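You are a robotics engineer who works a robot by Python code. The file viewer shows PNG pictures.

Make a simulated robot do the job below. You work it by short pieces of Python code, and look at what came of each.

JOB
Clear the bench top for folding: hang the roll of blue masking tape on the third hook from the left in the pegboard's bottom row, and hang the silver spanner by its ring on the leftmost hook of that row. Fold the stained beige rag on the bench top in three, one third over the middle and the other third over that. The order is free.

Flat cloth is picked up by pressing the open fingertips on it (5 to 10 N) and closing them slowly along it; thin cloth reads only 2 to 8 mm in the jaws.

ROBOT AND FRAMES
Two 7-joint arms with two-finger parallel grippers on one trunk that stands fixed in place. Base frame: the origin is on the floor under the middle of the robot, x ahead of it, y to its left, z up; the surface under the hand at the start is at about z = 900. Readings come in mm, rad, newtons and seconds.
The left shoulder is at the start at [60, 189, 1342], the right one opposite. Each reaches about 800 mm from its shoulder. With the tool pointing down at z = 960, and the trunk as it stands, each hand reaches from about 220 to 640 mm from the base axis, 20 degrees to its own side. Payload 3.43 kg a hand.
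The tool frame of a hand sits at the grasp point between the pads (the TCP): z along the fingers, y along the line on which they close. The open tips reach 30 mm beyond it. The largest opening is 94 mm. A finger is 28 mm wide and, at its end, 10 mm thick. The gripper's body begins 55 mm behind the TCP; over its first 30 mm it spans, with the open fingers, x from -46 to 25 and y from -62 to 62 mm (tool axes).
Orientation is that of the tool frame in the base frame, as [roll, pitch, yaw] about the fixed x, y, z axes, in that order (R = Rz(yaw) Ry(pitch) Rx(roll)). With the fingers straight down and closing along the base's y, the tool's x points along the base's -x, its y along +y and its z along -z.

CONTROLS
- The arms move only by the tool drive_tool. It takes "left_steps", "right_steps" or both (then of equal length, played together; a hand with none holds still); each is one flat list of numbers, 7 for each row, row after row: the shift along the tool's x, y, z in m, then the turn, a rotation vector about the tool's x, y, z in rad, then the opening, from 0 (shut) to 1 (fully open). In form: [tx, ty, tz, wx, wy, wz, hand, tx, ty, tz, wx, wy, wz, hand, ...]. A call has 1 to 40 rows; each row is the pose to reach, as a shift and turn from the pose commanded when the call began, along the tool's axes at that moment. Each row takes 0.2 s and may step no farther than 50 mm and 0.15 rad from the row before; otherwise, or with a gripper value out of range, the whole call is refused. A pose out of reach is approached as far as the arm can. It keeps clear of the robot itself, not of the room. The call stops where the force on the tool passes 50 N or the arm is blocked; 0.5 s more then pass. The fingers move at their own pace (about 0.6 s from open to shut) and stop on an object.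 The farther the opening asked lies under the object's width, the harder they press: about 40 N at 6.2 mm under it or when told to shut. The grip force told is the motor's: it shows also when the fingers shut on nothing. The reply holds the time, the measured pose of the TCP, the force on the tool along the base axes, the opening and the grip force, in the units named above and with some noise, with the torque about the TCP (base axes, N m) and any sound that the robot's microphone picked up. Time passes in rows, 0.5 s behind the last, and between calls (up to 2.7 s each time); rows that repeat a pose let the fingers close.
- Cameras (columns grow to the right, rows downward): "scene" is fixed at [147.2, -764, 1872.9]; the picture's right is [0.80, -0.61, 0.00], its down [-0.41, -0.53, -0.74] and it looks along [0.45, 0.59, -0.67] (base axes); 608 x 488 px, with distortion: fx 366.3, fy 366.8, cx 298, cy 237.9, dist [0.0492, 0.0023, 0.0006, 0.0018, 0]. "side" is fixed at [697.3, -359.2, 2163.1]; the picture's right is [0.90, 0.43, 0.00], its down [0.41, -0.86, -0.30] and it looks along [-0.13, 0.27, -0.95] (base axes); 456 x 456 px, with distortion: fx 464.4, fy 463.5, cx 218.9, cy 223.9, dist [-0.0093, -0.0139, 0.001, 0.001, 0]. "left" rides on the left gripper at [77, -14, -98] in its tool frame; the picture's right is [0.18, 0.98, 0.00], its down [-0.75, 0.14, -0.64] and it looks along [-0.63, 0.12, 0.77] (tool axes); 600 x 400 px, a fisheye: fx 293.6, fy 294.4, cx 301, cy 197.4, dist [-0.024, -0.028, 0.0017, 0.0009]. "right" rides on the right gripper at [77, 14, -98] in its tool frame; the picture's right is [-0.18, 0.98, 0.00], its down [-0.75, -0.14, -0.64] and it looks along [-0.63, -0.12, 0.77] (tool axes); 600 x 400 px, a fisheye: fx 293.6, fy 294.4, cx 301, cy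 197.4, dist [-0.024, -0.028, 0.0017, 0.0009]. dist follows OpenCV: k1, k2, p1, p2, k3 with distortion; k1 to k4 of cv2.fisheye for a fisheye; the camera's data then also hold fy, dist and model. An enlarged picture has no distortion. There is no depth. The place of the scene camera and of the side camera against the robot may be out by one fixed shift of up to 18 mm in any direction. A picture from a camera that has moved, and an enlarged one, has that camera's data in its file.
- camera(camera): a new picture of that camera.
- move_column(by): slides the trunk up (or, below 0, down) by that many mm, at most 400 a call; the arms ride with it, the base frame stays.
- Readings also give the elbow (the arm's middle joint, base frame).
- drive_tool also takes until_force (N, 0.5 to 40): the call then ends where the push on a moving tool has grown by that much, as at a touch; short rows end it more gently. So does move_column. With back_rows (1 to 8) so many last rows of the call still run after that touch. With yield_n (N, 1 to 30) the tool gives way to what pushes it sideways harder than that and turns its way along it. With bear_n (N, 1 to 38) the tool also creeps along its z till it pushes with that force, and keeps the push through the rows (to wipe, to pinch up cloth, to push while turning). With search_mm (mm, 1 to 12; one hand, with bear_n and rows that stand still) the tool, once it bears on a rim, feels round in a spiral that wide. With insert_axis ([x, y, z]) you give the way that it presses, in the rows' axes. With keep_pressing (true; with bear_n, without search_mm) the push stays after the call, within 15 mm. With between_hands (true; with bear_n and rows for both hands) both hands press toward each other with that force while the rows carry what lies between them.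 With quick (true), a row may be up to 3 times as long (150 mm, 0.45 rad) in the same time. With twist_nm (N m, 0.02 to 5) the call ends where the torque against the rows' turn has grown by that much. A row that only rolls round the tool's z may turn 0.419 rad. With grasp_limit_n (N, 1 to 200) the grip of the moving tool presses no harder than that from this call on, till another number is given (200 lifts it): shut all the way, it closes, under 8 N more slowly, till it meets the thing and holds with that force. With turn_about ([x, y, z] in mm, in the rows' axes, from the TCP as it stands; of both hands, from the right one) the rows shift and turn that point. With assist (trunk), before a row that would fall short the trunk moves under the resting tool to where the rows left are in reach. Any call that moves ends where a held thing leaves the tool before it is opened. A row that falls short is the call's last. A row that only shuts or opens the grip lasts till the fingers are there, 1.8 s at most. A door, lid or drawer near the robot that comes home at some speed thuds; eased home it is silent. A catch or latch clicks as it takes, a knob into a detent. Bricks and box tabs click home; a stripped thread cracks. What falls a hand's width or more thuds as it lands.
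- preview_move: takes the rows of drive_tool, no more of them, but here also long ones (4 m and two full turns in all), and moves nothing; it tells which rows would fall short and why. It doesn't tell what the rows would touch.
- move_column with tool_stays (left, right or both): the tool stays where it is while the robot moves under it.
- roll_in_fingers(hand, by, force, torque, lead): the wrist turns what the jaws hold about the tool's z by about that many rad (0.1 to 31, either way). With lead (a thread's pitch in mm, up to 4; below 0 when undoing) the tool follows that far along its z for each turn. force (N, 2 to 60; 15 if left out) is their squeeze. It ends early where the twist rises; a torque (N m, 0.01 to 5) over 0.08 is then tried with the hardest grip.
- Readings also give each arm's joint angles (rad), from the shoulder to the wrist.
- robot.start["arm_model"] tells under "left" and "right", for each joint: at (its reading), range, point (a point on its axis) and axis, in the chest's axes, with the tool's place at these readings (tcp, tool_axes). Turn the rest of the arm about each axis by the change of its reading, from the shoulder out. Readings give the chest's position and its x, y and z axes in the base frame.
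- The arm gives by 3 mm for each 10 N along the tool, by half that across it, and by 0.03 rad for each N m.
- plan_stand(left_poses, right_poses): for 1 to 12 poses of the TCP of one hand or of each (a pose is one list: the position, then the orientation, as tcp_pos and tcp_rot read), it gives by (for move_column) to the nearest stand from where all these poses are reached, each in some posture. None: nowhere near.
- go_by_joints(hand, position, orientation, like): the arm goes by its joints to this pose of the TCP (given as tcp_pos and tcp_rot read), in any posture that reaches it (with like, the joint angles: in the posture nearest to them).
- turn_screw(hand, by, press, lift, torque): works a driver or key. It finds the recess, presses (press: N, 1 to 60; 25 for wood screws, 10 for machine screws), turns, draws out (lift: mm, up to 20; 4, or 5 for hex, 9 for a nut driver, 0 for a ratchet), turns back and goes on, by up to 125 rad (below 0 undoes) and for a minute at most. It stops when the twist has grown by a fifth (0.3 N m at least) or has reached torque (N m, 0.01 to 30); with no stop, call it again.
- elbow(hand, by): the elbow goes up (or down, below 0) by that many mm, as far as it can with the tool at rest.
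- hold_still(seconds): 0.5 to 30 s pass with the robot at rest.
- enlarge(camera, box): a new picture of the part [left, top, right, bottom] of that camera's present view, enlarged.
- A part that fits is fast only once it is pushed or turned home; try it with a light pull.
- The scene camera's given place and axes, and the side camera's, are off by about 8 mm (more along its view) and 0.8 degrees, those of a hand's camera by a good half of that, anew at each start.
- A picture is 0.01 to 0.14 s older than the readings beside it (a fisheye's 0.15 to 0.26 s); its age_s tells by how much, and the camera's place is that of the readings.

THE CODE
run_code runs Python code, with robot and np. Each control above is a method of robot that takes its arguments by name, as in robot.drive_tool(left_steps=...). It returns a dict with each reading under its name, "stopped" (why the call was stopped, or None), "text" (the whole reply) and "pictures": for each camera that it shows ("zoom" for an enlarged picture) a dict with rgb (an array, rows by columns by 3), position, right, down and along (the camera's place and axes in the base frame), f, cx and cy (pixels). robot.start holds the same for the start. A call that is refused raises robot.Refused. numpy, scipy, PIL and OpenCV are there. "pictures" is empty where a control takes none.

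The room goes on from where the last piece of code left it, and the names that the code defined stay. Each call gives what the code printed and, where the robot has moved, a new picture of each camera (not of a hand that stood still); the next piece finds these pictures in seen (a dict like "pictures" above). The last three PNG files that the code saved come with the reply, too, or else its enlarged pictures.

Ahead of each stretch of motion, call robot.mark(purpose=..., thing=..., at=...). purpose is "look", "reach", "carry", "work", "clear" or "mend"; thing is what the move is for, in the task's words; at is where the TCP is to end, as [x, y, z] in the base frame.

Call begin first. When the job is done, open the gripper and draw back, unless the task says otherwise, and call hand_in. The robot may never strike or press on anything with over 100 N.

Request:
begin()

```text
The code runs in /workdir/runs/start0.
t: 0.0
left_tcp_pos: [394.4, 188.9, 1307.4]
left_tcp_rot: [-3.14, -0.002, -3.141]
left_ft_force: [-0.1, -1.5, 0.0]
left_moment: [0.0, 0.0, -0.02]
left_opening: 94.1
left_finger_force: 0.1
left_joint angles: [0.0, 0.23, -0.066, 2.053, 0.0, 0.925, 0.0]
left_elbow: [157.6, 186.9, 1648.8]
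right_tcp_pos: [393.6, -189.3, 1308.9]
right_tcp_rot: [-3.14, -0.002, 3.141]
right_ft_force: [-1.2, 0.3, 0.4]
right_moment: [0.04, -0.01, -0.01]
right_opening: 94.0
right_finger_force: 0.0
right_joint angles: [0.0, 0.127, 0.129, 1.943, 0.0, 0.942, 0.0]
right_elbow: [153.9, -186.7, 1643.8]
trunk travel left (down, up): [-914.0, 76.0]
chest position: [2.6, -0.7, 1342.4]
chest axes: [[1.0, 0.0, -0.0012], [0.0, 1.0, 0.0], [0.0012, 0.0, 1.0]]
at 0 s; pictures: scene, right, left, side
```

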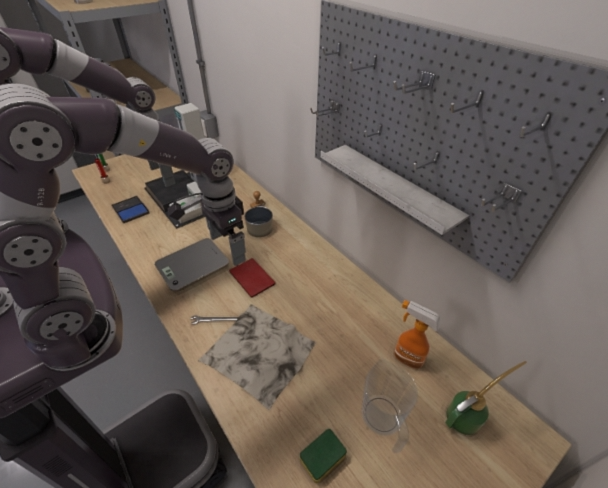

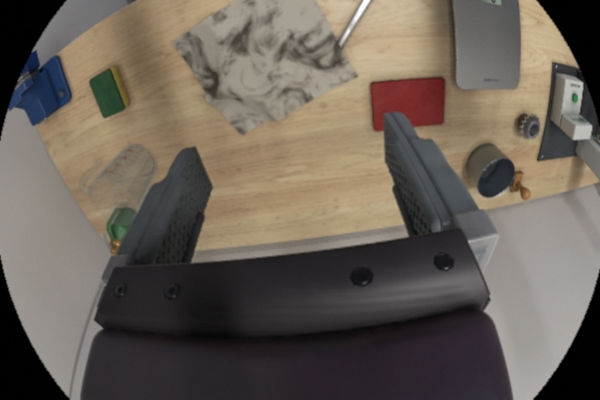

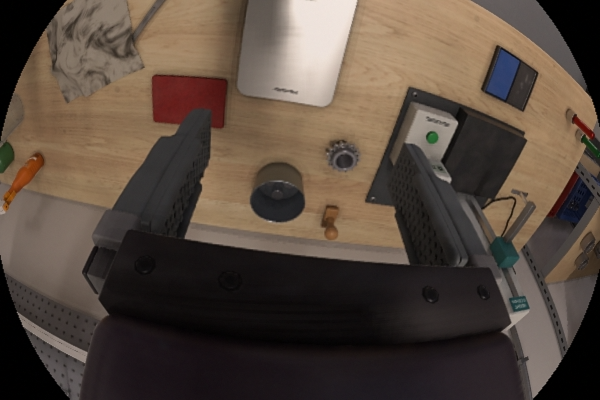

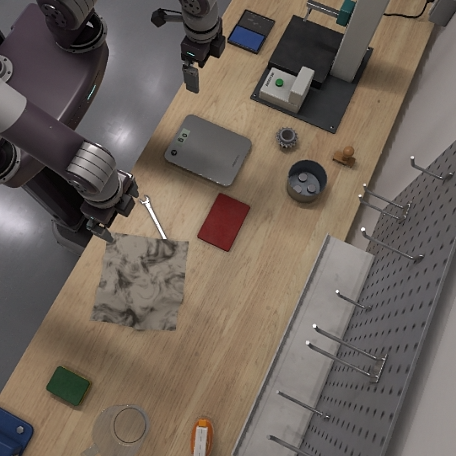

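```python
from PIL import Image
import os
print(robot.start.keys())
for k,v in robot.start['pictures'].items():
    print(k,{a:b for a,b in v.items() if a!='rgb'})
print(robot.start['arm_model'])
r=robot.enlarge(camera='scene',box=[290,0,608,290])
r=robot.enlarge(camera='scene',box=[70,90,310,330])
r=robot.enlarge(camera='side',box=[70,150,270,350])
```

```text
dict_keys(['stopped', 'text', 't', 'left_tcp_pos', 'left_tcp_rot', 'left_ft_force', 'left_moment', 'left_opening', 'left_finger_force', 'left_joint angles', 'left_elbow', 'right_tcp_pos', 'right_tcp_rot', 'right_ft_force', 'right_moment', 'right_opening', 'right_finger_force', 'right_joint angles', 'right_elbow', 'trunk travel left (down, up)', 'chest position', 'chest axes', 'pictures', 'arm_model'])
scene {'position': array([ 147.2, -764. , 1872.9]), 'right': array([ 0.7958, -0.6055,  0.    ]), 'down': array([-0.4057, -0.5332, -0.7423]), 'along': array([ 0.4495,  0.5908, -0.67  ]), 'f': 366.3, 'cx': 298.0, 'cy': 237.9, 'fy': 366.8, 'dist': array([0.0492, 0.0023, 0.0006, 0.0018, 0.    ]), 'model': 'radial', 'age_s': 0.094}
right {'position': array([ 318. , -174.6, 1406. ]), 'right': array([ 1.842e-01,  9.829e-01, -7.000e-04]), 'down': array([ 0.7542, -0.1409,  0.6414]), 'along': array([ 0.6303, -0.1187, -0.7673]), 'f': 293.6, 'cx': 301.0, 'cy': 197.4, 'fy': 294.4, 'dist': array([-0.024 , -0.028 ,  0.0017,  0.0009]), 'model': 'fisheye', 'age_s': 0.196}
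left {'position': array([ 318. ,  174.3, 1406.3]), 'right': array([-1.848e-01,  9.828e-01,  3.000e-04]), 'down': array([0.7527, 0.1413, 0.643 ]), 'along': array([ 0.6319,  0.119 , -0.7659]), 'f': 293.6, 'cx': 301.0, 'cy': 197.4, 'fy': 294.4, 'dist': array([-0.024 , -0.028 ,  0.0017,  0.0009]), 'model': 'fisheye', 'age_s': 0.192}
side {'position': array([ 697.3, -359.2, 2163.1]), 'right': array([0.9044, 0.4267, 0.    ]), 'down': array([ 0.4072, -0.863 , -0.299 ]), 'along': array([-0.1276,  0.2704, -0.9542]), 'f': 464.4, 'cx': 218.9, 'cy': 223.9, 'fy': 463.5, 'dist': array([-0.0093, -0.0139,  0.001 ,  0.001 ,  0.    ]), 'model': 'radial', 'age_s': 0.068}
{'left': {'at': [0.0, 0.23108, -0.0665, 2.05198, 0.0, 0.9252, 0.0], 'range': [[-2.25147, 2.25147], [-0.31416, 2.70526], [-0.45379, 1.65806], [0.03491, 2.56563], [-2.86234, 2.86234], [-2.00713, 0.95993], [-3.00197, 3.00197]], 'point': [[58.5, 188.8, -99.5], [58.4, 188.8, 0.5], [94.6, 188.8, 155.1], [154.6, 188.9, 306.1], [244.7, 188.9, 281.8], [391.7, 188.9, 171.3], [391.8, 188.9, 101.3]], 'axis': [[-0.0012, 0.0, 1.0], [0.0, 1.0, 0.0], [0.0, 1.0, 0.0], [0.0, 1.0, 0.0], [-0.7994, 0.0, 0.6008], [0.0, 1.0, 0.0], [-0.0011, 0.0, 1.0]], 'slides': [False, False, False, False, False, False, False], 'tcp': [391.9, 188.9, -33.7], 'tool_axes': [[-1.0, 0.0, -0.0011], [0.0, 1.0, 0.0], [0.0011, 0.0, -1.0]]}, 'right': {'at': [0.0, 0.12776, 0.12863, 1.94273, -0.00017, 0.94248, 0.00017], 'range': [[-2.25147, 2.25147], [-0.31416, 2.70526], [-0.45379, 1.65806], [0.03491, 2.56563], [-2.86234, 2.86234], [-2.00713, 0.95993], [-3.00197, 3.00197]], 'point': [[58.5, -188.8, -99.5], [58.4, -188.8, 0.5], [78.5, -188.8, 158.0], [152.1, -188.8, 302.8], [242.6, -188.8, 280.1], [391.5, -188.8, 172.2], [391.6, -188.8, 102.2]], 'axis': [[0.0012, 0.0, -1.0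], [0.0001, 1.0, 0.0], [0.0001, 1.0, 0.0], [0.0001, 1.0, 0.0], [0.8097, 0.0, -0.5869], [0.0, 1.0, -0.0001], [0.0011, -0.0001, -1.0]], 'slides': [False, False, False, False, False, False, False], 'tcp': [391.7, -188.9, -32.8], 'tool_axes': [[-1.0, 0.0001, -0.0011], [0.0001, 1.0, -0.0001], [0.0011, -0.0001, -1.0]]}}
at 0 s; pictures: 002_zoom.png, 003_zoom.png, 004_zoom.png
```

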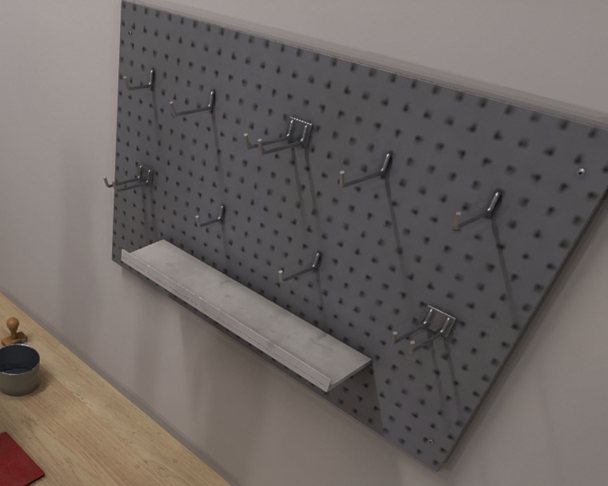

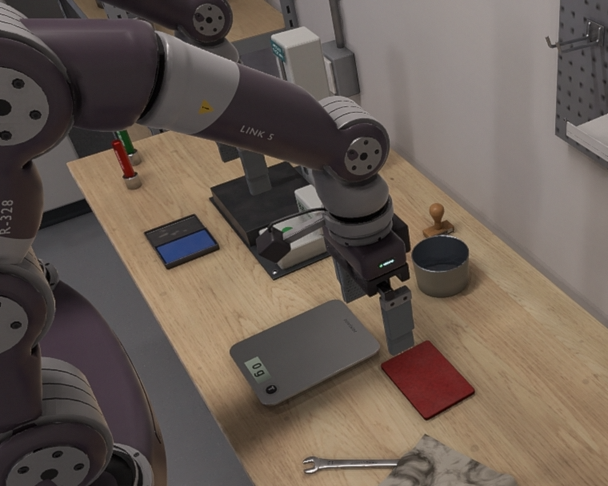

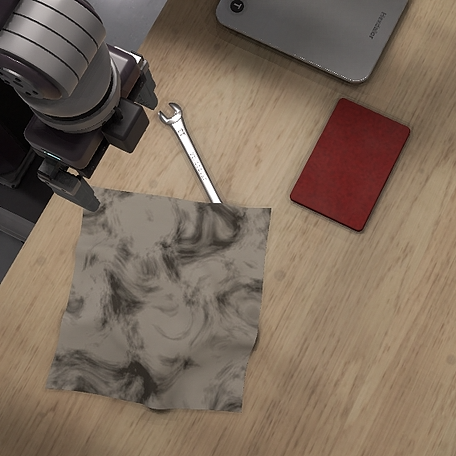

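```python
r=robot.enlarge(camera='side',box=[265,120,365,220])
r=robot.enlarge(camera='left',box=[220,120,380,250])
r=robot.enlarge(camera='scene',box=[220,170,300,250])
```

```text
at 0 s; pictures: 005_zoom.png, 006_zoom.png, 007_zoom.png
```

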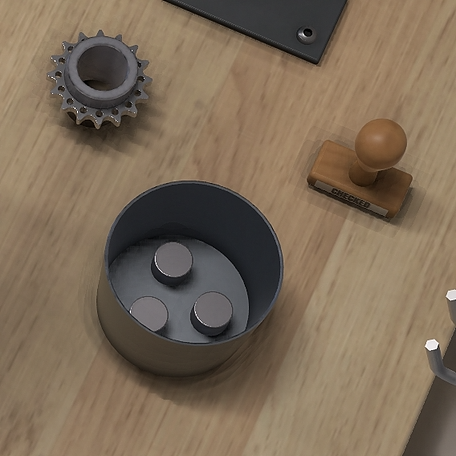

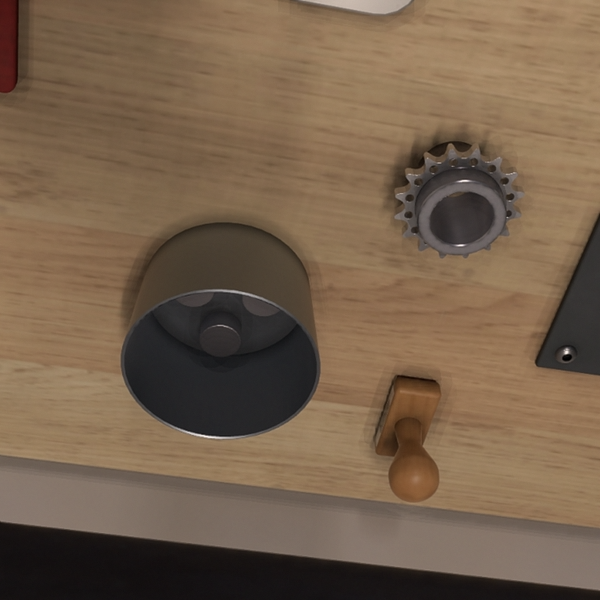

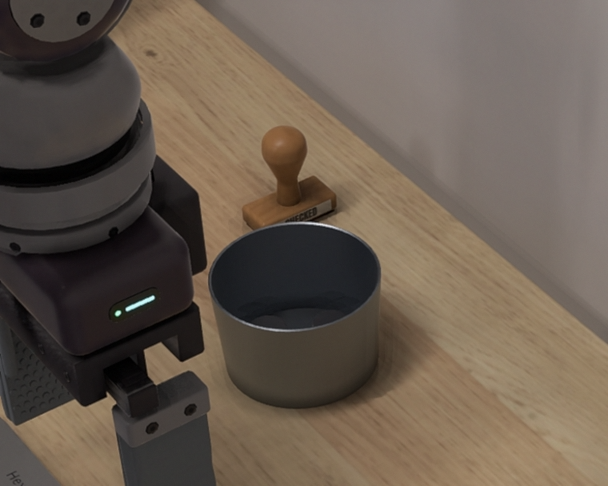

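```python
r=robot.enlarge(camera='side',box=[210,0,440,160])
r=robot.enlarge(camera='right',box=[0,20,200,270])
r=robot.enlarge(camera='left',box=[400,30,600,330])
```

```text
at 0 s; pictures: 008_zoom.png, 009_zoom.png, 010_zoom.png
```

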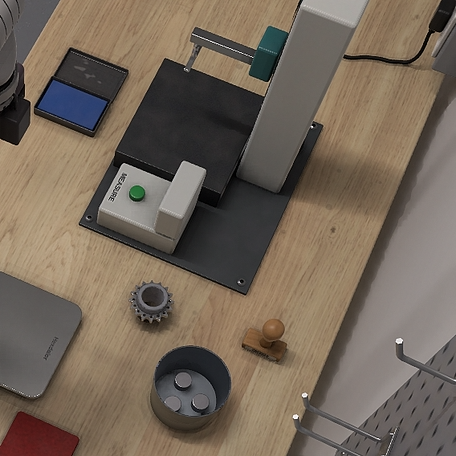

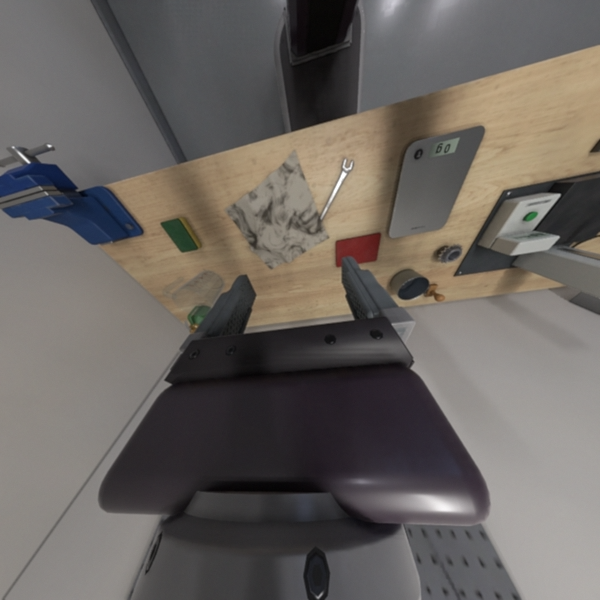

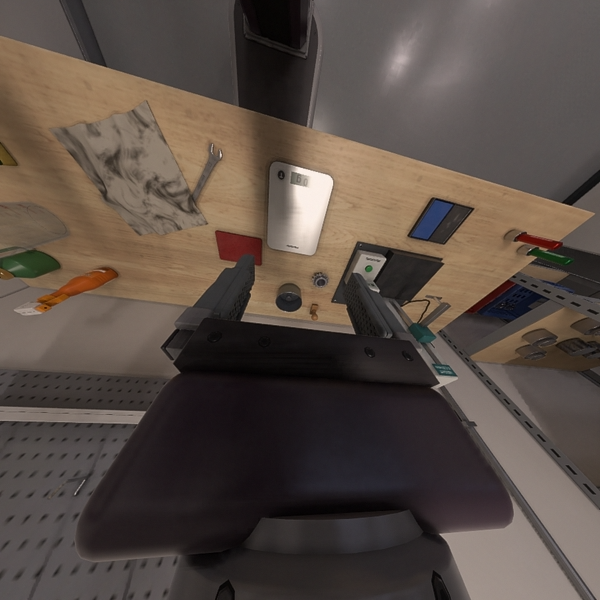

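```python
r=robot.enlarge(camera='scene',box=[180,285,330,420])
r=robot.enlarge(camera='scene',box=[340,280,590,488])
r=robot.enlarge(camera='scene',box=[20,0,230,230])
```

```text
at 0 s; pictures: 011_zoom.png, 012_zoom.png, 013_zoom.png
```

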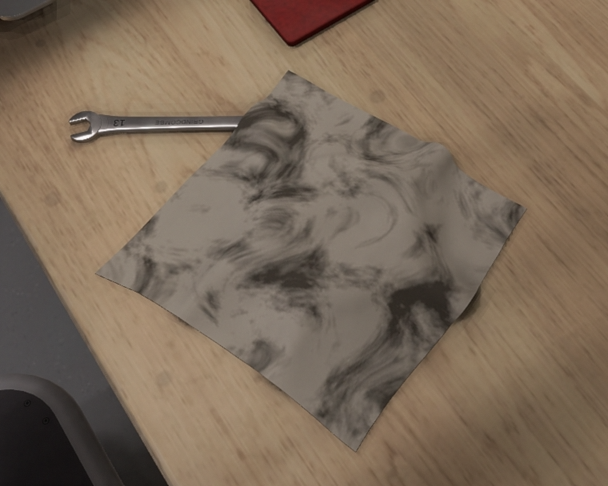

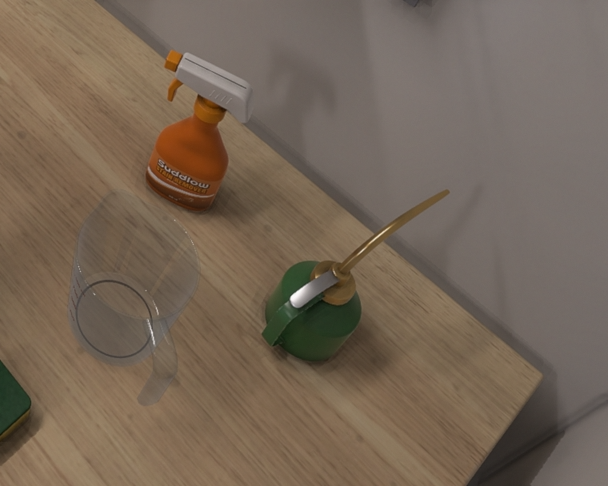

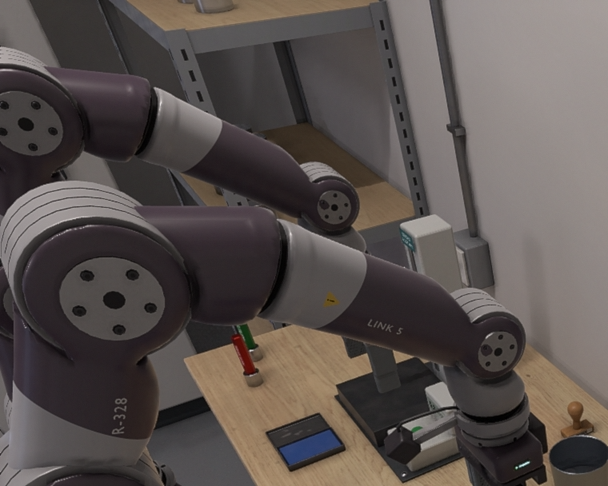

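```python
r=robot.enlarge(camera='scene',box=[240,320,320,400])
r=robot.enlarge(camera='side',box=[85,225,195,335])
r=robot.enlarge(camera='right',box=[165,0,365,140])
```

```text
at 0 s; pictures: 014_zoom.png, 015_zoom.png, 016_zoom.png
```

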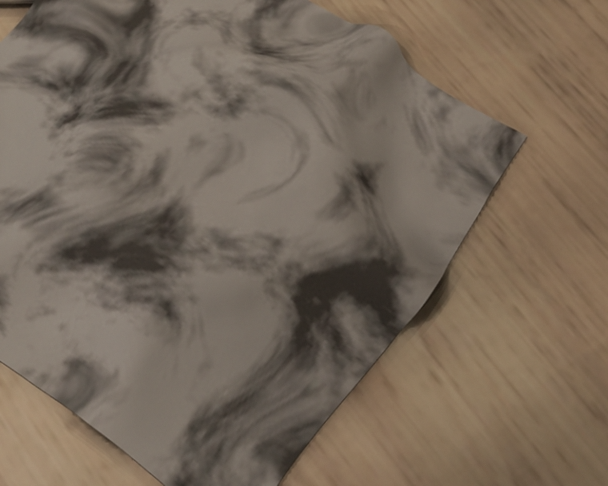

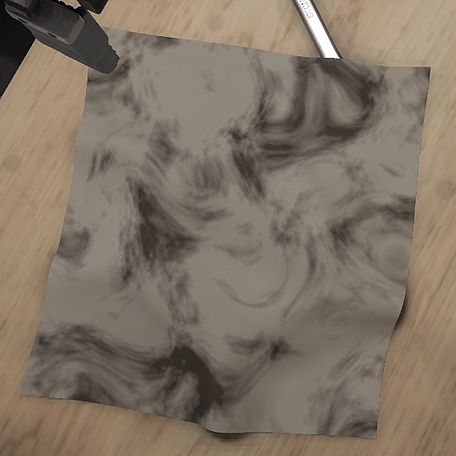

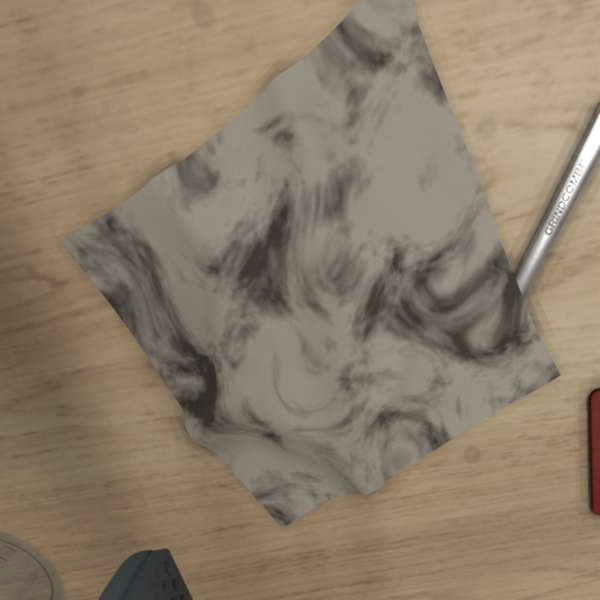

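```python
import cv2, numpy as np
from scipy.spatial.transform import Rotation as Rot
from PIL import Image
np.set_printoptions(precision=2,suppress=True,linewidth=160)
def Rcam(c): return np.array([c['right'],c['down'],c['along']],float)
def proj(c,P):
    P=np.atleast_2d(np.asarray(P,float)); q=(P-np.asarray(c['position']))@Rcam(c).T
    fx=c['f']; fy=c.get('fy',fx); m=c.get('model'); d=c.get('dist')
    if m=='fisheye':
        r=np.hypot(q[:,0],q[:,1]); th=np.arctan2(r,q[:,2])
        td=th*(1+d[0]*th**2+d[1]*th**4+d[2]*th**6+d[3]*th**8)
        x=q[:,0]/np.maximum(r,1e-9)*td; y=q[:,1]/np.maximum(r,1e-9)*td
    else:
        x=q[:,0]/q[:,2]; y=q[:,1]/q[:,2]
        if d is not None and m=='radial':
            r2=x*x+y*y; k=1+d[0]*r2+d[1]*r2**2+d[4]*r2**3
            x,y=x*k+2*d[2]*x*y+d[3]*(r2+2*x*x), y*k+d[2]*(r2+2*y*y)+2*d[3]*x*y
    return np.stack([fx*x+c['cx'],fy*y+c['cy']],1)
def ray(c,uv):
    uv=np.atleast_2d(np.asarray(uv,float)); fx=c['f']; fy=c.get('fy',fx); m=c.get('model'); d=c.get('dist')
    x=(uv[:,0]-c['cx'])/fx; y=(uv[:,1]-c['cy'])/fy
    if m=='fisheye':
        td=np.hypot(x,y); th=td.copy()
        for i in range(20):
            f=th*(1+d[0]*th**2+d[1]*th**4+d[2]*th**6+d[3]*th**8)-td
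            df=1+3*d[0]*th**2+5*d[1]*th**4+7*d[2]*th**6+9*d[3]*th**8
            th-=f/df
        s=np.sin(th)/np.maximum(td,1e-9); q=np.stack([x*s,y*s,np.cos(th)],1)
    else:
        if d is not None and m=='radial':
            x0,y0=x.copy(),y.copy()
            for i in range(20):
                r2=x*x+y*y; k=1+d[0]*r2+d[1]*r2**2+d[4]*r2**3
                x=(x0-(2*d[2]*x*y+d[3]*(r2+2*x*x)))/k; y=(y0-(d[2]*(r2+2*y*y)+2*d[3]*x*y))/k
        q=np.stack([x,y,np.ones_like(x)],1)
    v=q@np.linalg.inv(Rcam(c)).T
    return v/np.linalg.norm(v,axis=1,keepdims=True)
def onz(c,uv,z):
    v=ray(c,uv); p=np.asarray(c['position'],float); t=(z-p[2])/v[:,2]; return p+v*t[:,None]
def onplane(c,uv,p0,n):
    v=ray(c,uv); p=np.asarray(c['position'],float); n=np.asarray(n,float); t=((np.asarray(p0)-p)@n)/(v@n); return p+v*t[:,None]
def tri(obs):
    A=np.zeros((3,3)); b=np.zeros(3); L=[]
    for c,uv in obs:
        v=ray(c,uv)[0]; p=np.asarray(c['position'],float); M=np.eye(3)-np.outer(v,v); A+=M; b+=M@p; L.append((M,p))
    X=np.linalg.solve(A,b); return X,np.array([np.linalg.norm(M@(X-p)) for M,p in L])
def zoom(cam,box,name=None):
    r=robot.enlarge(camera=cam,box=[int(b) for b in box]); return r['pictures']['zoom']
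S0=robot.start['pictures']
zs=zoom('scene',[180,285,330,420]); zd=zoom('side',[80,185,230,335]); zr=zoom('right',[165,0,385,140]); zl=zoom('left',[40,0,175,110])
for z in (zs,zd,zr,zl): print({a:b for a,b in z.items() if a!='rgb'}, z['rgb'].shape)
def ortho(c,x0,x1,y0,y1,z,s=2):
    # image up = +x, image right = -y
    xs=np.arange(x1,x0,-1/s); ys=np.arange(y1,y0,-1/s)
    X,Y=np.meshgrid(xs,ys,indexing='ij'); Z=np.zeros_like(X)+z
    uv=proj(c,np.stack([X.ravel(),Y.ravel(),Z.ravel()],1)).astype(np.float32).reshape(X.shape+(2,))
    return cv2.remap(np.ascontiguousarray(c['rgb']),uv[...,0],uv[...,1],cv2.INTER_LINEAR)
ims=[ortho(c,240,620,-400,0,900,1.5) for c in (zs,zd,zr,zl)]
Image.fromarray(np.vstack([np.hstack(ims[:2]),np.hstack(ims[2:])])).save('o.png')
```

```text
{'position': array([ 147.2, -764. , 1872.9]), 'right': array([ 0.8 , -0.61,  0.  ]), 'down': array([-0.41, -0.53, -0.74]), 'along': array([ 0.45,  0.59, -0.67]), 'f': 1342.2, 'cx': 460.6, 'cy': -171.5, 'age_s': 0.094} (486, 608, 3)
{'position': array([ 697.3, -359.2, 2163.1]), 'right': array([0.9 , 0.43, 0.  ]), 'down': array([ 0.41, -0.86, -0.3 ]), 'along': array([-0.13,  0.27, -0.95]), 'f': 1406.2, 'cx': 421.9, 'cy': 118.4, 'age_s': 0.068} (456, 456, 3)
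{'position': array([ 318. , -174.6, 1406. ]), 'right': array([ 0.18,  0.98, -0.  ]), 'down': array([ 0.75, -0.14,  0.64]), 'along': array([ 0.63, -0.12, -0.77]), 'f': 602.2, 'cx': 381.8, 'cy': 636.1, 'age_s': 0.196} (600, 600, 3)
{'position': array([ 318. ,  174.3, 1406.3]), 'right': array([-0.18,  0.98,  0.  ]), 'down': array([0.75, 0.14, 0.64]), 'along': array([ 0.63,  0.12, -0.77]), 'f': 330.8, 'cx': 709.2, 'cy': 709.2, 'age_s': 0.192} (600, 600, 3)
at 0 s; pictures: o.png
```

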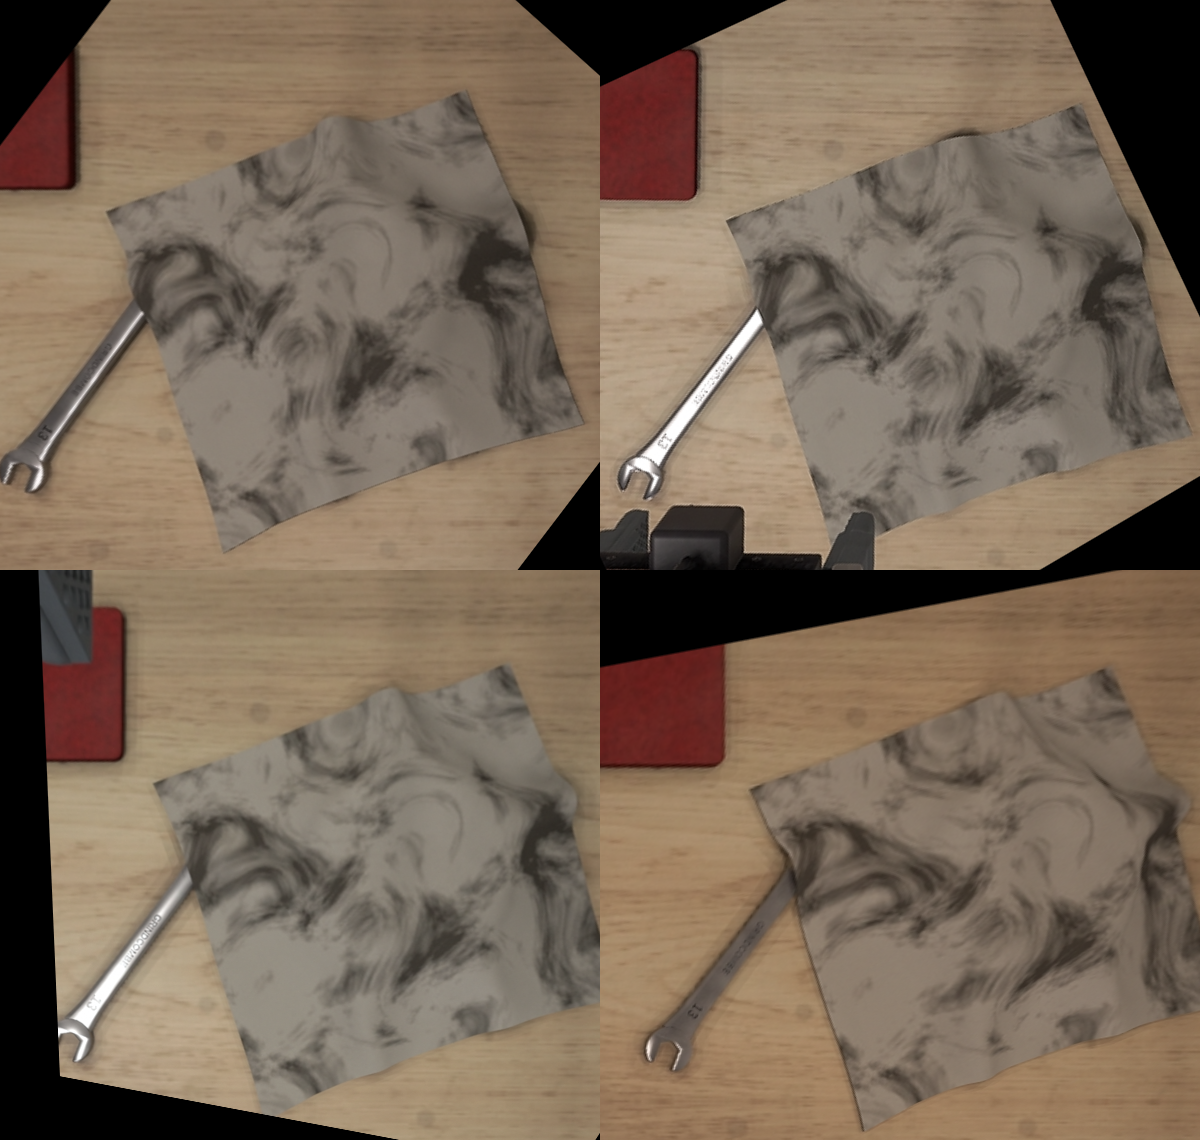

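```python
def prep(im):
    g=cv2.cvtColor(im,cv2.COLOR_RGB2GRAY).astype(np.float32)
    m=cv2.GaussianBlur(g,(0,0),12); s=np.sqrt(cv2.GaussianBlur((g-m)**2,(0,0),12))+2
    return np.clip(128+45*(cv2.GaussianBlur(g,(0,0),0.8)-m)/s,0,255).astype(np.uint8)
O=[ortho(c,220,640,-450,50,900,2) for c in (zs,zd,zr,zl)]
G=[prep(o) for o in O]
sift=cv2.SIFT_create(4000,contrastThreshold=0.02)
K=[sift.detectAndCompute(g,None) for g in G]
bf=cv2.BFMatcher()
def match(i,j):
    ms=bf.knnMatch(K[i][1],K[j][1],k=2); o=[]
    for a,b in ms:
        p=np.array(K[i][0][a.queryIdx].pt); q=np.array(K[j][0][a.trainIdx].pt)
        if a.distance<0.8*b.distance and np.linalg.norm(p-q)<130: o.append(np.r_[p,q])
    return np.array(o)
import matplotlib; matplotlib.use('Agg'); import matplotlib.pyplot as plt
fig,ax=plt.subplots(1,3,figsize=(21,7))
for a,j in zip(ax,(0,2,3)):
    M=match(1,j); print(j,len(M))
    H,inl=cv2.estimateAffine2D(M[:,:2],M[:,2:],ransacReprojThreshold=6)
    W=cv2.warpAffine(G[j],H,G[1].shape[::-1],flags=cv2.WARP_INVERSE_MAP|cv2.INTER_LINEAR)
    dis=cv2.DISOpticalFlow_create(2); dis.setFinestScale(0); dis.setPatchSize(20); dis.setPatchStride(4)
    fl=dis.calc(G[1],W,None)
    yy,xx=np.mgrid[0:fl.shape[0],0:fl.shape[1]]
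    q=np.stack([xx+fl[...,0],yy+fl[...,1],np.ones_like(xx)],-1)@H.T
    d=(q-np.stack([xx,yy],-1))/2  # mm: (-dy,-dx)
    cj=(zs,zd,zr,zl)[j]; P=np.array([430,-220,900.])
    e=(P-cj['position'])[:2]/(cj['position'][2]-900)-(P-zd['position'])[:2]/(zd['position'][2]-900)
    h=(-d[...,1]*e[0]-d[...,0]*e[1])/(e@e)
    med=np.median(h[250:650,350:750])
    im=a.imshow(h-med,vmin=-20,vmax=20,cmap='turbo',extent=[50,-450,220,640]); plt.colorbar(im,ax=a); print(med,e)
plt.tight_layout(); plt.savefig('h.png',dpi=75)
```

```text
Traceback (most recent call last):
  File "code7", line 17, in <module>
    import matplotlib; matplotlib.use('Agg'); import matplotlib.pyplot as plt
    ^^^^^^^^^^^^^^^^^
ModuleNotFoundError: No module named 'matplotlib'
at 0 s; pictures: none, as the robot has not moved
```

```python
outs=[];Hs=[]
for j in (0,2,3):
    M=match(1,j); print(j,len(M))
    H,inl=cv2.estimateAffine2D(M[:,:2],M[:,2:],ransacReprojThreshold=6)
    W=cv2.warpAffine(G[j],H,G[1].shape[::-1],flags=cv2.WARP_INVERSE_MAP|cv2.INTER_LINEAR)
    dis=cv2.DISOpticalFlow_create(2); dis.setFinestScale(0); dis.setPatchSize(20); dis.setPatchStride(4)
    fl=dis.calc(G[1],W,None)
    yy,xx=np.mgrid[0:fl.shape[0],0:fl.shape[1]]
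    q=np.stack([xx+fl[...,0],yy+fl[...,1],np.ones_like(xx)],-1)@H.T
    d=(q-np.stack([xx,yy],-1))/2  # mm: (-dy,-dx)
    cj=(zs,zd,zr,zl)[j]; P=np.array([430,-220,900.])
    e=(P-cj['position'])[:2]/(cj['position'][2]-900)-(P-zd['position'])[:2]/(zd['position'][2]-900)
    h=(-d[...,1]*e[0]-d[...,0]*e[1])/(e@e)
    med=np.median(h[250:650,350:750]); print(med,e); Hs.append(h-med)
    col=cv2.applyColorMap(np.clip((h-med+20)/40*255,0,255).astype(np.uint8),cv2.COLORMAP_TURBO)[...,::-1]
    outs.append((0.65*col+0.35*O[1]).astype(np.uint8))
Image.fromarray(np.vstack([np.hstack(outs[:2]),np.hstack([outs[2],O[1]])])).resize((1400,1176)).save('h.png')
```

```text
0 918
Traceback (most recent call last):
  File "code8", line 5, in <module>
    H,inl=cv2.estimateAffine2D(M[:,:2],M[:,2:],ransacReprojThreshold=6)
          ~~~~~~~~~~~~~~~~~~~~^^^^^^^^^^^^^^^^^^^^^^^^^^^^^^^^^^^^^^^^^
cv2.error: OpenCV(4.12.0) /io/opencv/modules/calib3d/src/ptsetreg.cpp:1022: error: (-215:Assertion failed) count >= 0 && to.checkVector(2) == count in function 'estimateAffine2D'
at 0 s; pictures: none, as the robot has not moved
```

```python
outs=[];Hs=[]
for j in (0,2,3):
    M=match(1,j).astype(np.float32); print(j,len(M))
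    H,inl=cv2.estimateAffine2D(M[:,:2].copy(),M[:,2:].copy(),ransacReprojThreshold=6)
    W=cv2.warpAffine(G[j],H,G[1].shape[::-1],flags=cv2.WARP_INVERSE_MAP|cv2.INTER_LINEAR)
    dis=cv2.DISOpticalFlow_create(2); dis.setFinestScale(0); dis.setPatchSize(20); dis.setPatchStride(4)
    fl=dis.calc(G[1],W,None)
    yy,xx=np.mgrid[0:fl.shape[0],0:fl.shape[1]]
    q=np.stack([xx+fl[...,0],yy+fl[...,1],np.ones_like(xx)],-1)@H.T
    d=(q-np.stack([xx,yy],-1))/2  # mm: (-dy,-dx)
    cj=(zs,zd,zr,zl)[j]; P=np.array([430,-220,900.])
    e=(P-cj['position'])[:2]/(cj['position'][2]-900)-(P-zd['position'])[:2]/(zd['position'][2]-900)
    h=(-d[...,1]*e[0]-d[...,0]*e[1])/(e@e)
    med=np.median(h[250:650,350:750]); print(med,e); Hs.append(h-med)
    col=cv2.applyColorMap(np.clip((h-med+20)/40*255,0,255).astype(np.uint8),cv2.COLORMAP_TURBO)[...,::-1]
    outs.append((0.65*col+0.35*O[1]).astype(np.uint8))
Image.fromarray(np.vstack([np.hstack(outs[:2]),np.hstack([outs[2],O[1]])])).resize((1400,1176)).save('h.png')
```

```text
0 918
31.19428157904609 [0.5  0.45]
2 909
42.77097203733335 [ 0.43 -0.2 ]
3 654
33.54777043947061 [ 0.43 -0.89]
at 0 s; pictures: h.png
```

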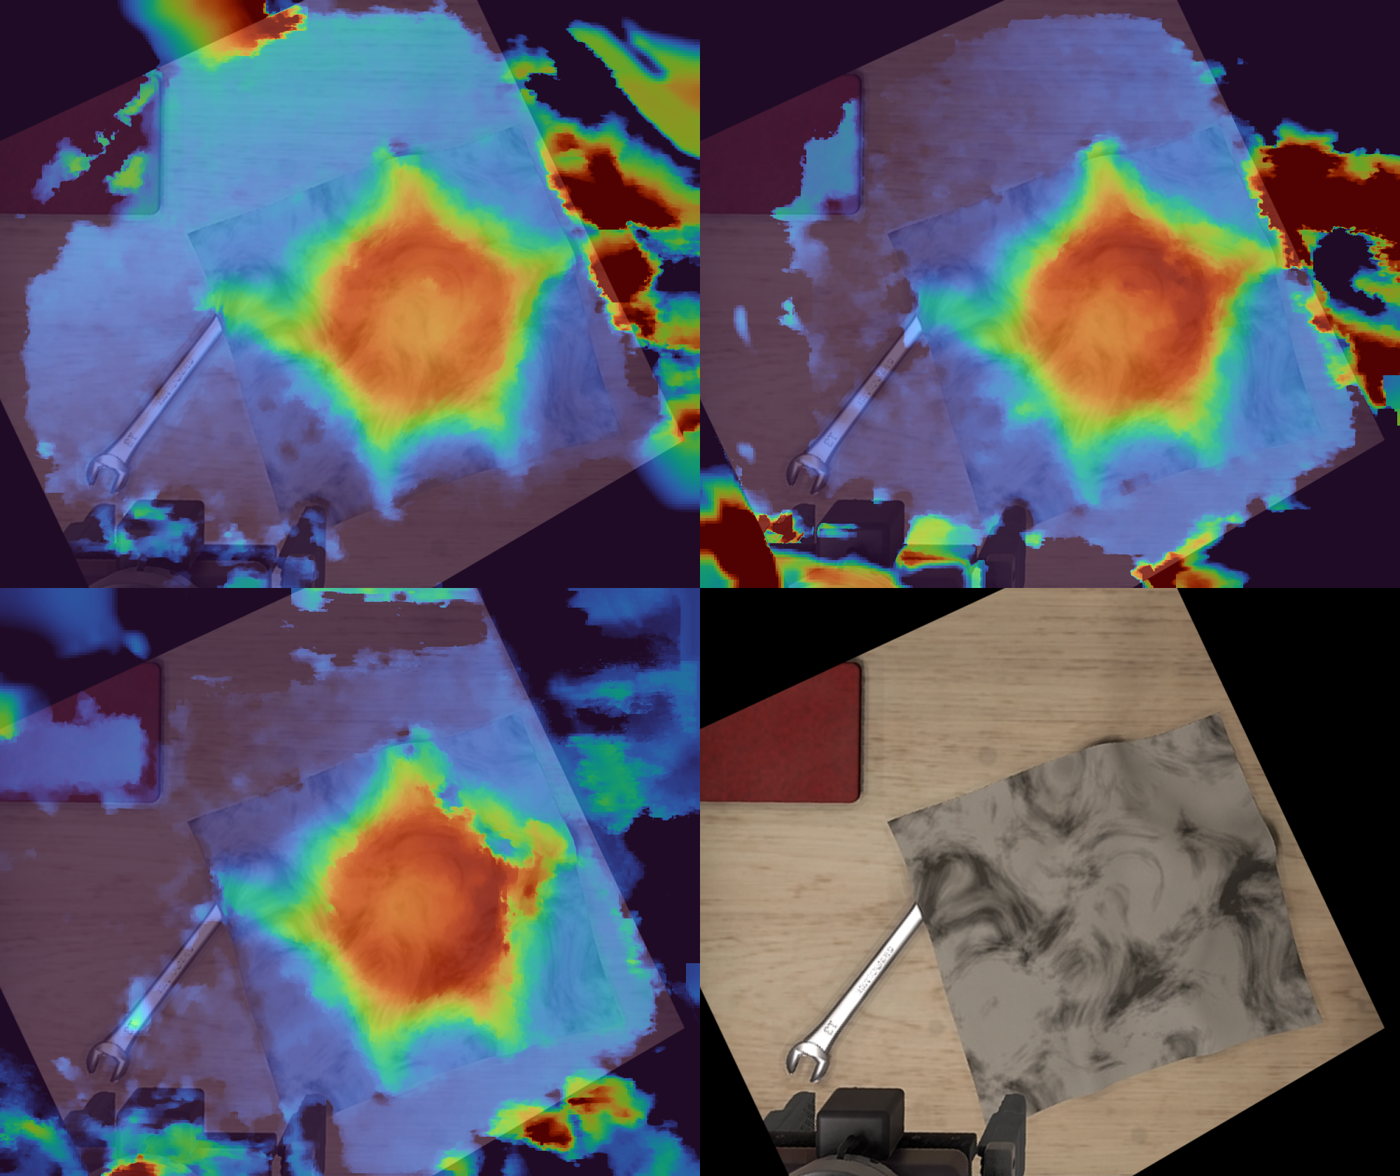

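```python
h1s=zoom('scene',[295,80,395,160]); h3s=zoom('scene',[385,125,535,225]); h1d=zoom('side',[340,165,430,255])
```

```text
at 0 s; pictures: 021_zoom.png, 022_zoom.png, 023_zoom.png
```

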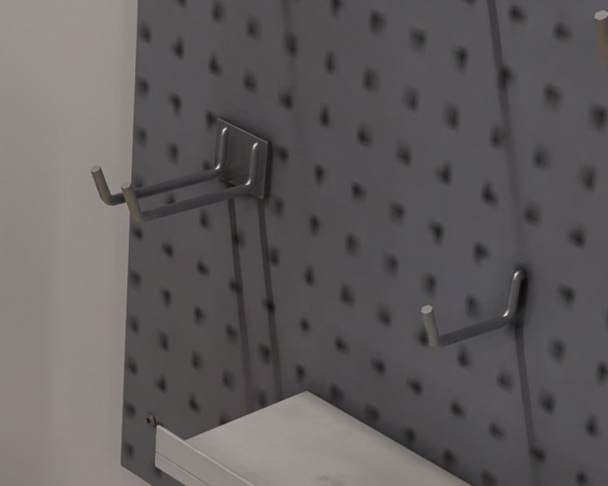

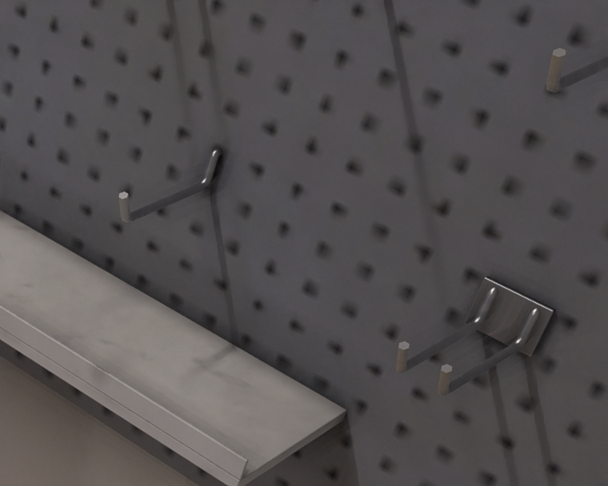

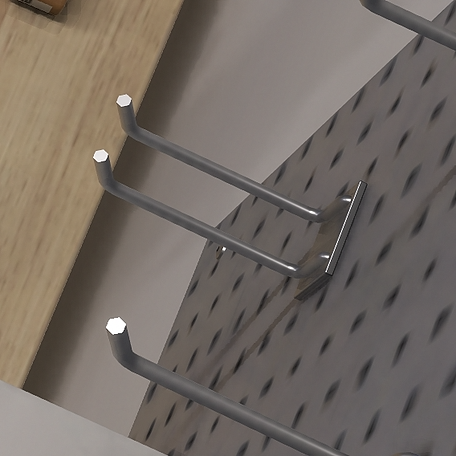

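```python
h2d=zoom('side',[300,260,400,360]); h3d=zoom('side',[250,356,350,456]); hall=zoom('side',[216,140,456,456])
```

```text
at 0 s; pictures: 024_zoom.png, 025_zoom.png, 026_zoom.png
```

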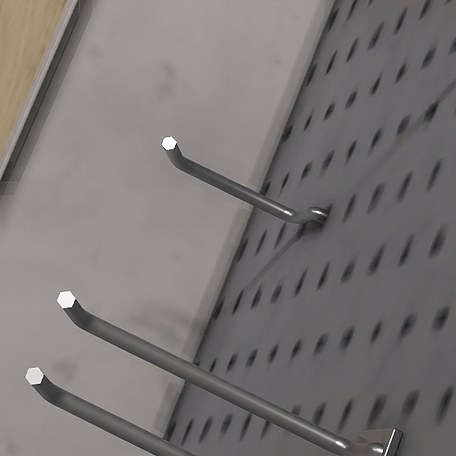

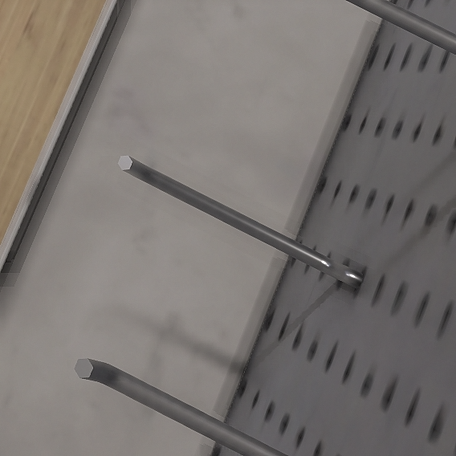

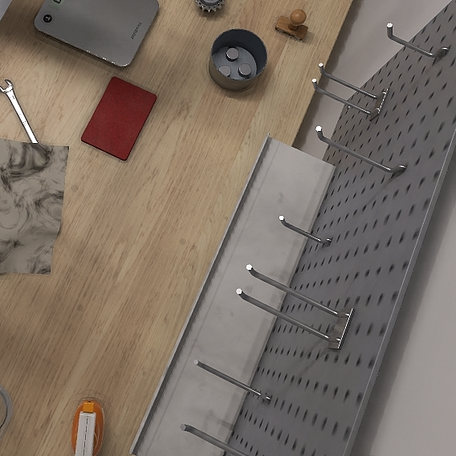

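```python
f1=zoom('side',[165,20,241,96]); f2=zoom('side',[75,165,155,245]); f3=zoom('scene',[190,190,290,270])
def Rtool(rpy): return Rot.from_euler('xyz',rpy).as_matrix()
st=robot.start
for h in ('left','right'):
    R=Rtool(st[h+'_tcp_rot']); p=np.array(st[h+'_tcp_pos'])
    pts=[p+R@np.array([x,y,30]) for y in (-57,-47,47,57) for x in (-14,14)]
    for n,c in (('f1',f1),('f2',f2),('f3',f3)):
        print(h,n,proj(c,pts).round(0).tolist())
```

```text
left f1 [[183.0, 466.0], [114.0, 438.0], [195.0, 445.0], [127.0, 417.0], [304.0, 249.0], [237.0, 223.0], [315.0, 229.0], [248.0, 202.0]]
left f2 [[685.0, -383.0], [620.0, -410.0], [696.0, -404.0], [631.0, -431.0], [800.0, -591.0], [737.0, -616.0], [811.0, -610.0], [748.0, -635.0]]
left f3 [[-57.0, -11.0], [-114.0, 10.0], [-66.0, -20.0], [-123.0, 0.0], [-145.0, -106.0], [-199.0, -87.0], [-153.0, -114.0], [-207.0, -96.0]]
right f1 [[-325.0, 1367.0], [-399.0, 1332.0], [-310.0, 1341.0], [-384.0, 1306.0], [-175.0, 1099.0], [-247.0, 1066.0], [-161.0, 1074.0], [-233.0, 1041.0]]
right f2 [[200.0, 478.0], [129.0, 444.0], [214.0, 452.0], [144.0, 419.0], [343.0, 222.0], [274.0, 190.0], [357.0, 198.0], [288.0, 166.0]]
right f3 [[367.0, 452.0], [301.0, 486.0], [353.0, 437.0], [287.0, 470.0], [229.0, 301.0], [165.0, 330.0], [216.0, 288.0], [153.0, 316.0]]
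at 0 s; pictures: 027_zoom.png, 028_zoom.png, 029_zoom.png
```

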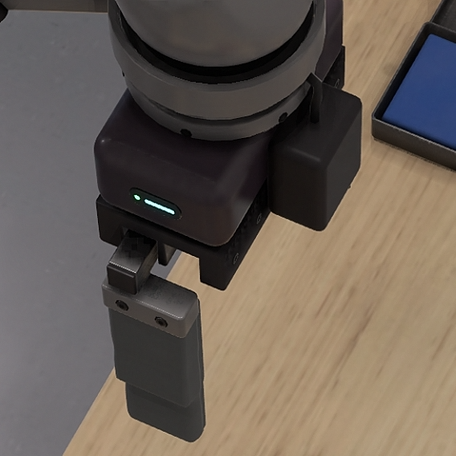

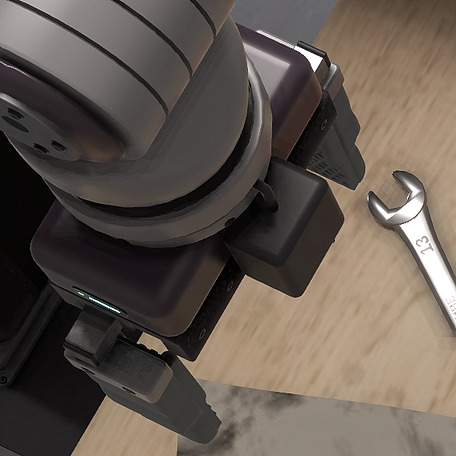

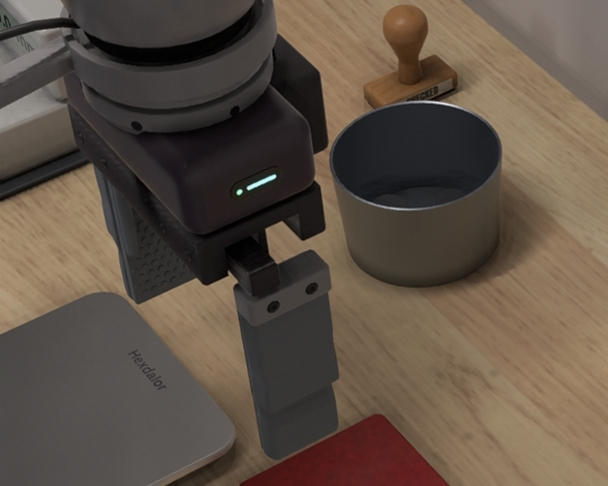

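```python
from scipy.optimize import least_squares
import copy
def box_for(c,pts,W,H,m=4):
    uv=proj(c,pts); b=[max(0,uv[:,0].min()-m),max(0,uv[:,1].min()-m),min(W,uv[:,0].max()+m),min(H,uv[:,1].max()+m)]
    return b if b[2]-b[0]>20 and b[3]-b[1]>20 else None
cams=['scene','side','right','left']
tiles=[(230,550,-620,-300),(230,550,-330,-10),(230,550,-30,290),(230,550,270,590),(520,840,-620,-300),(520,840,-330,-10),(520,840,-30,290),(520,840,270,590)]
OBS=[]
for T in tiles:
    x0,x1,y0,y1=T; data={}
    for n in cams:
        c=S0[n]; Hh,Ww=c['rgb'].shape[:2]
        b=box_for(c,[[x,y,900] for x in (x0,(x0+x1)/2,x1) for y in (y0,(y0+y1)/2,y1)],Ww,Hh)
        if b is None: continue
        try: z=zoom(n,b)
        except Exception as e: print(n,T,e); continue
        if z['f']<c['f']*1.1: z=c
        o=ortho(z,x0,x1,y0,y1,900,1.5); g=prep(o)
        mask=cv2.erode((o.sum(2)>0).astype(np.uint8),np.ones((15,15)))
        kp,de=sift.detectAndCompute(g,mask)
        if de is None or len(kp)<10: continue
        data[n]=(kp,de)
    for i,a in enumerate(cams):
        for b in cams[i+1:]:
            if a in data and b in data:
                ms=bf.knnMatch(data[a][1],data[b][1],k=2); o=[]
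                for m1,m2 in ms:
                    p=np.array(data[a][0][m1.queryIdx].pt); q=np.array(data[b][0][m1.trainIdx].pt)
                    if m1.distance<0.72*m2.distance and np.linalg.norm(p-q)<90: o.append(np.r_[p,q])
                if len(o)<12: continue
                o=np.array(o,np.float32)
                H,inl=cv2.estimateAffine2D(o[:,:2].copy(),o[:,2:].copy(),ransacReprojThreshold=1.5)
                o=o[inl.ravel()>0]
                if len(o)<12: continue
                o=o[np.random.permutation(len(o))[:40]]
                for r_ in o:
                    Pa=[x1-r_[1]/1.5,y1-r_[0]/1.5,900]; Pb=[x1-r_[3]/1.5,y1-r_[2]/1.5,900]
                    OBS.append((a,b,proj(S0[a],Pa)[0],proj(S0[b],Pb)[0],T))
                print(T,a,b,len(o),((o[:,2:]-o[:,:2]).mean(0)/1.5).round(1))
print(len(OBS))
Image.fromarray(S0['side']['rgb']).save('x.png')
```

```text
(230, 550, -620, -300) scene side 40 [6.2 8.2]
(230, 550, -620, -300) scene right 40 [25.6  1.2]
(230, 550, -620, -300) scene left 40 [28.9  4.5]
(230, 550, -620, -300) side right 40 [20.7 -6.5]
(230, 550, -620, -300) side left 40 [22.7 -3.8]
(230, 550, -620, -300) right left 40 [2.5 3.5]
(230, 550, -330, -10) scene side 40 [8.5 6.1]
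(230, 550, -330, -10) scene right 40 [29.   0.6]
(230, 550, -330, -10) scene left 40 [27.   4.9]
(230, 550, -330, -10) side right 40 [18.9 -4.7]
(230, 550, -330, -10) side left 40 [18.2 -0.2]
(230, 550, -330, -10) right left 40 [-2.  4.]
(230, 550, -30, 290) scene side 40 [13.2  2.1]
(230, 550, -30, 290) scene right 40 [32.1 -0.8]
(230, 550, -30, 290) scene left 40 [27.4  4.5]
(230, 550, -30, 290) side right 40 [19.3 -3. ]
(230, 550, -30, 290) side left 40 [13.9  1.6]
(230, 550, -30, 290) right left 40 [-4.8  4.4]
(230, 550, 270, 590) scene side 40 [24.2 -1.1]
(230, 550, 270, 590) scene right 40 [45.2 -1.3]
(230, 550, 270, 590) scene left 40 [35.   4.3]
(230, 550, 270, 590) side right 40 [21.7  0. ]
(230, 550, 270, 590) side left 40 [10.7  5.4]
(230, 550, 270, 590) right left 40 [-10.7   5.5]
(520, 840, -620, -300) scene side 40 [10.3 10.5]
(520, 840, -620, -300) scene right 40 [29.   2.4]
(520, 840, -620, -300) side right 40 [18.5 -8. ]
(520, 840, -620, -300) right left 15 [0.8 2.5]
(520, 840, -330, -10) scene side 40 [14.3  9.5]
(520, 840, -330, -10) scene right 40 [31.5  3.4]
(520, 840, -330, -10) scene left 40 [28.3  4.9]
(520, 840, -330, -10) side right 40 [16.7 -5.7]
(520, 840, -330, -10) side left 40 [15.  -4.2]
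(520, 840, -330, -10) right left 40 [-2.   2.1]
(520, 840, -30, 290) scene side 40 [21.   8.4]
(520, 840, -30, 290) scene right 38 [37.9  2.9]
(520, 840, -30, 290) scene left 40 [31.9  7.9]
(520, 840, -30, 290) side right 40 [17.4 -1.4]
(520, 840, -30, 290) side left 40 [9.3 0.6]
(520, 840, -30, 290) right left 40 [-7.5  3.3]
(520, 840, 270, 590) scene side 40 [35.9  7. ]
(520, 840, 270, 590) scene left 40 [42.  11.7]
(520, 840, 270, 590) side left 40 [7.  4.1]
1693
at 0 s; pictures: x.png
```

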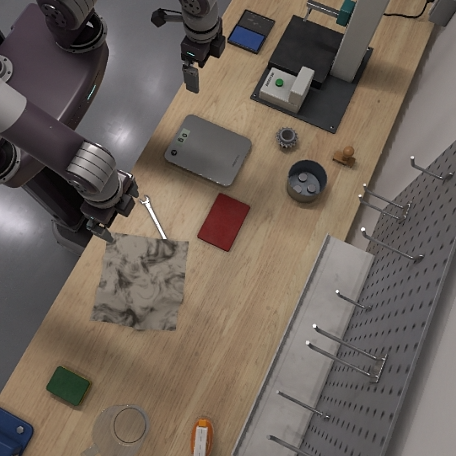

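```python
from PIL import ImageDraw
def draw(c,pts,col=(255,0,0),r=2,lines=None,im=None,sc=1):
    if im is None:
        im=Image.fromarray(np.ascontiguousarray(c['rgb']))
        if sc!=1: im=im.resize((int(im.width*sc),int(im.height*sc)),Image.LANCZOS)
    d=ImageDraw.Draw(im); uv=(proj(c,pts)+0.5)*sc-0.5
    for u,v in uv: d.ellipse([u-r,v-r,u+r,v+r],outline=col)
    if lines: d.line([tuple(x) for x in uv],fill=col)
    return im
ims=[];FZ={}
for h,bs in (('right',([150,125,240,215],[360,95,450,185])),('left',([150,90,240,180],[365,125,455,215]))):
    R=Rtool(st[h+'_tcp_rot']); p=np.array(st[h+'_tcp_pos'])
    pts=[p+R@np.array([x,y,30]) for y in (-57,-47,47,57) for x in (-14,14)]
    for k,b in enumerate(bs):
        z=zoom(h,b); FZ[h,k]=z
        im=draw(z,pts); ims.append(np.clip(np.array(im).astype(float)*1.5,0,255).astype(np.uint8))
        print(h,k,proj(z,pts).round(0).tolist())
Image.fromarray(np.vstack([np.hstack(ims[:2]),np.hstack(ims[2:])])).save('f.png')
```

```text
right 0 [[406.0, 433.0], [285.0, 195.0], [500.0, 419.0], [389.0, 177.0], [1451.0, 273.0], [1458.0, -8.0], [1561.0, 256.0], [1582.0, -29.0]]
right 1 [[-826.0, 609.0], [-943.0, 380.0], [-736.0, 595.0], [-843.0, 363.0], [181.0, 455.0], [187.0, 185.0], [286.0, 439.0], [307.0, 164.0]]
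left 0 [[332.0, 463.0], [312.0, 195.0], [435.0, 478.0], [429.0, 215.0], [1327.0, 614.0], [1430.0, 387.0], [1414.0, 627.0], [1528.0, 404.0]]
left 1 [[-965.0, 251.0], [-986.0, -28.0], [-858.0, 268.0], [-864.0, -7.0], [73.0, 409.0], [181.0, 173.0], [164.0, 423.0], [283.0, 190.0]]
at 0 s; pictures: f.png
```

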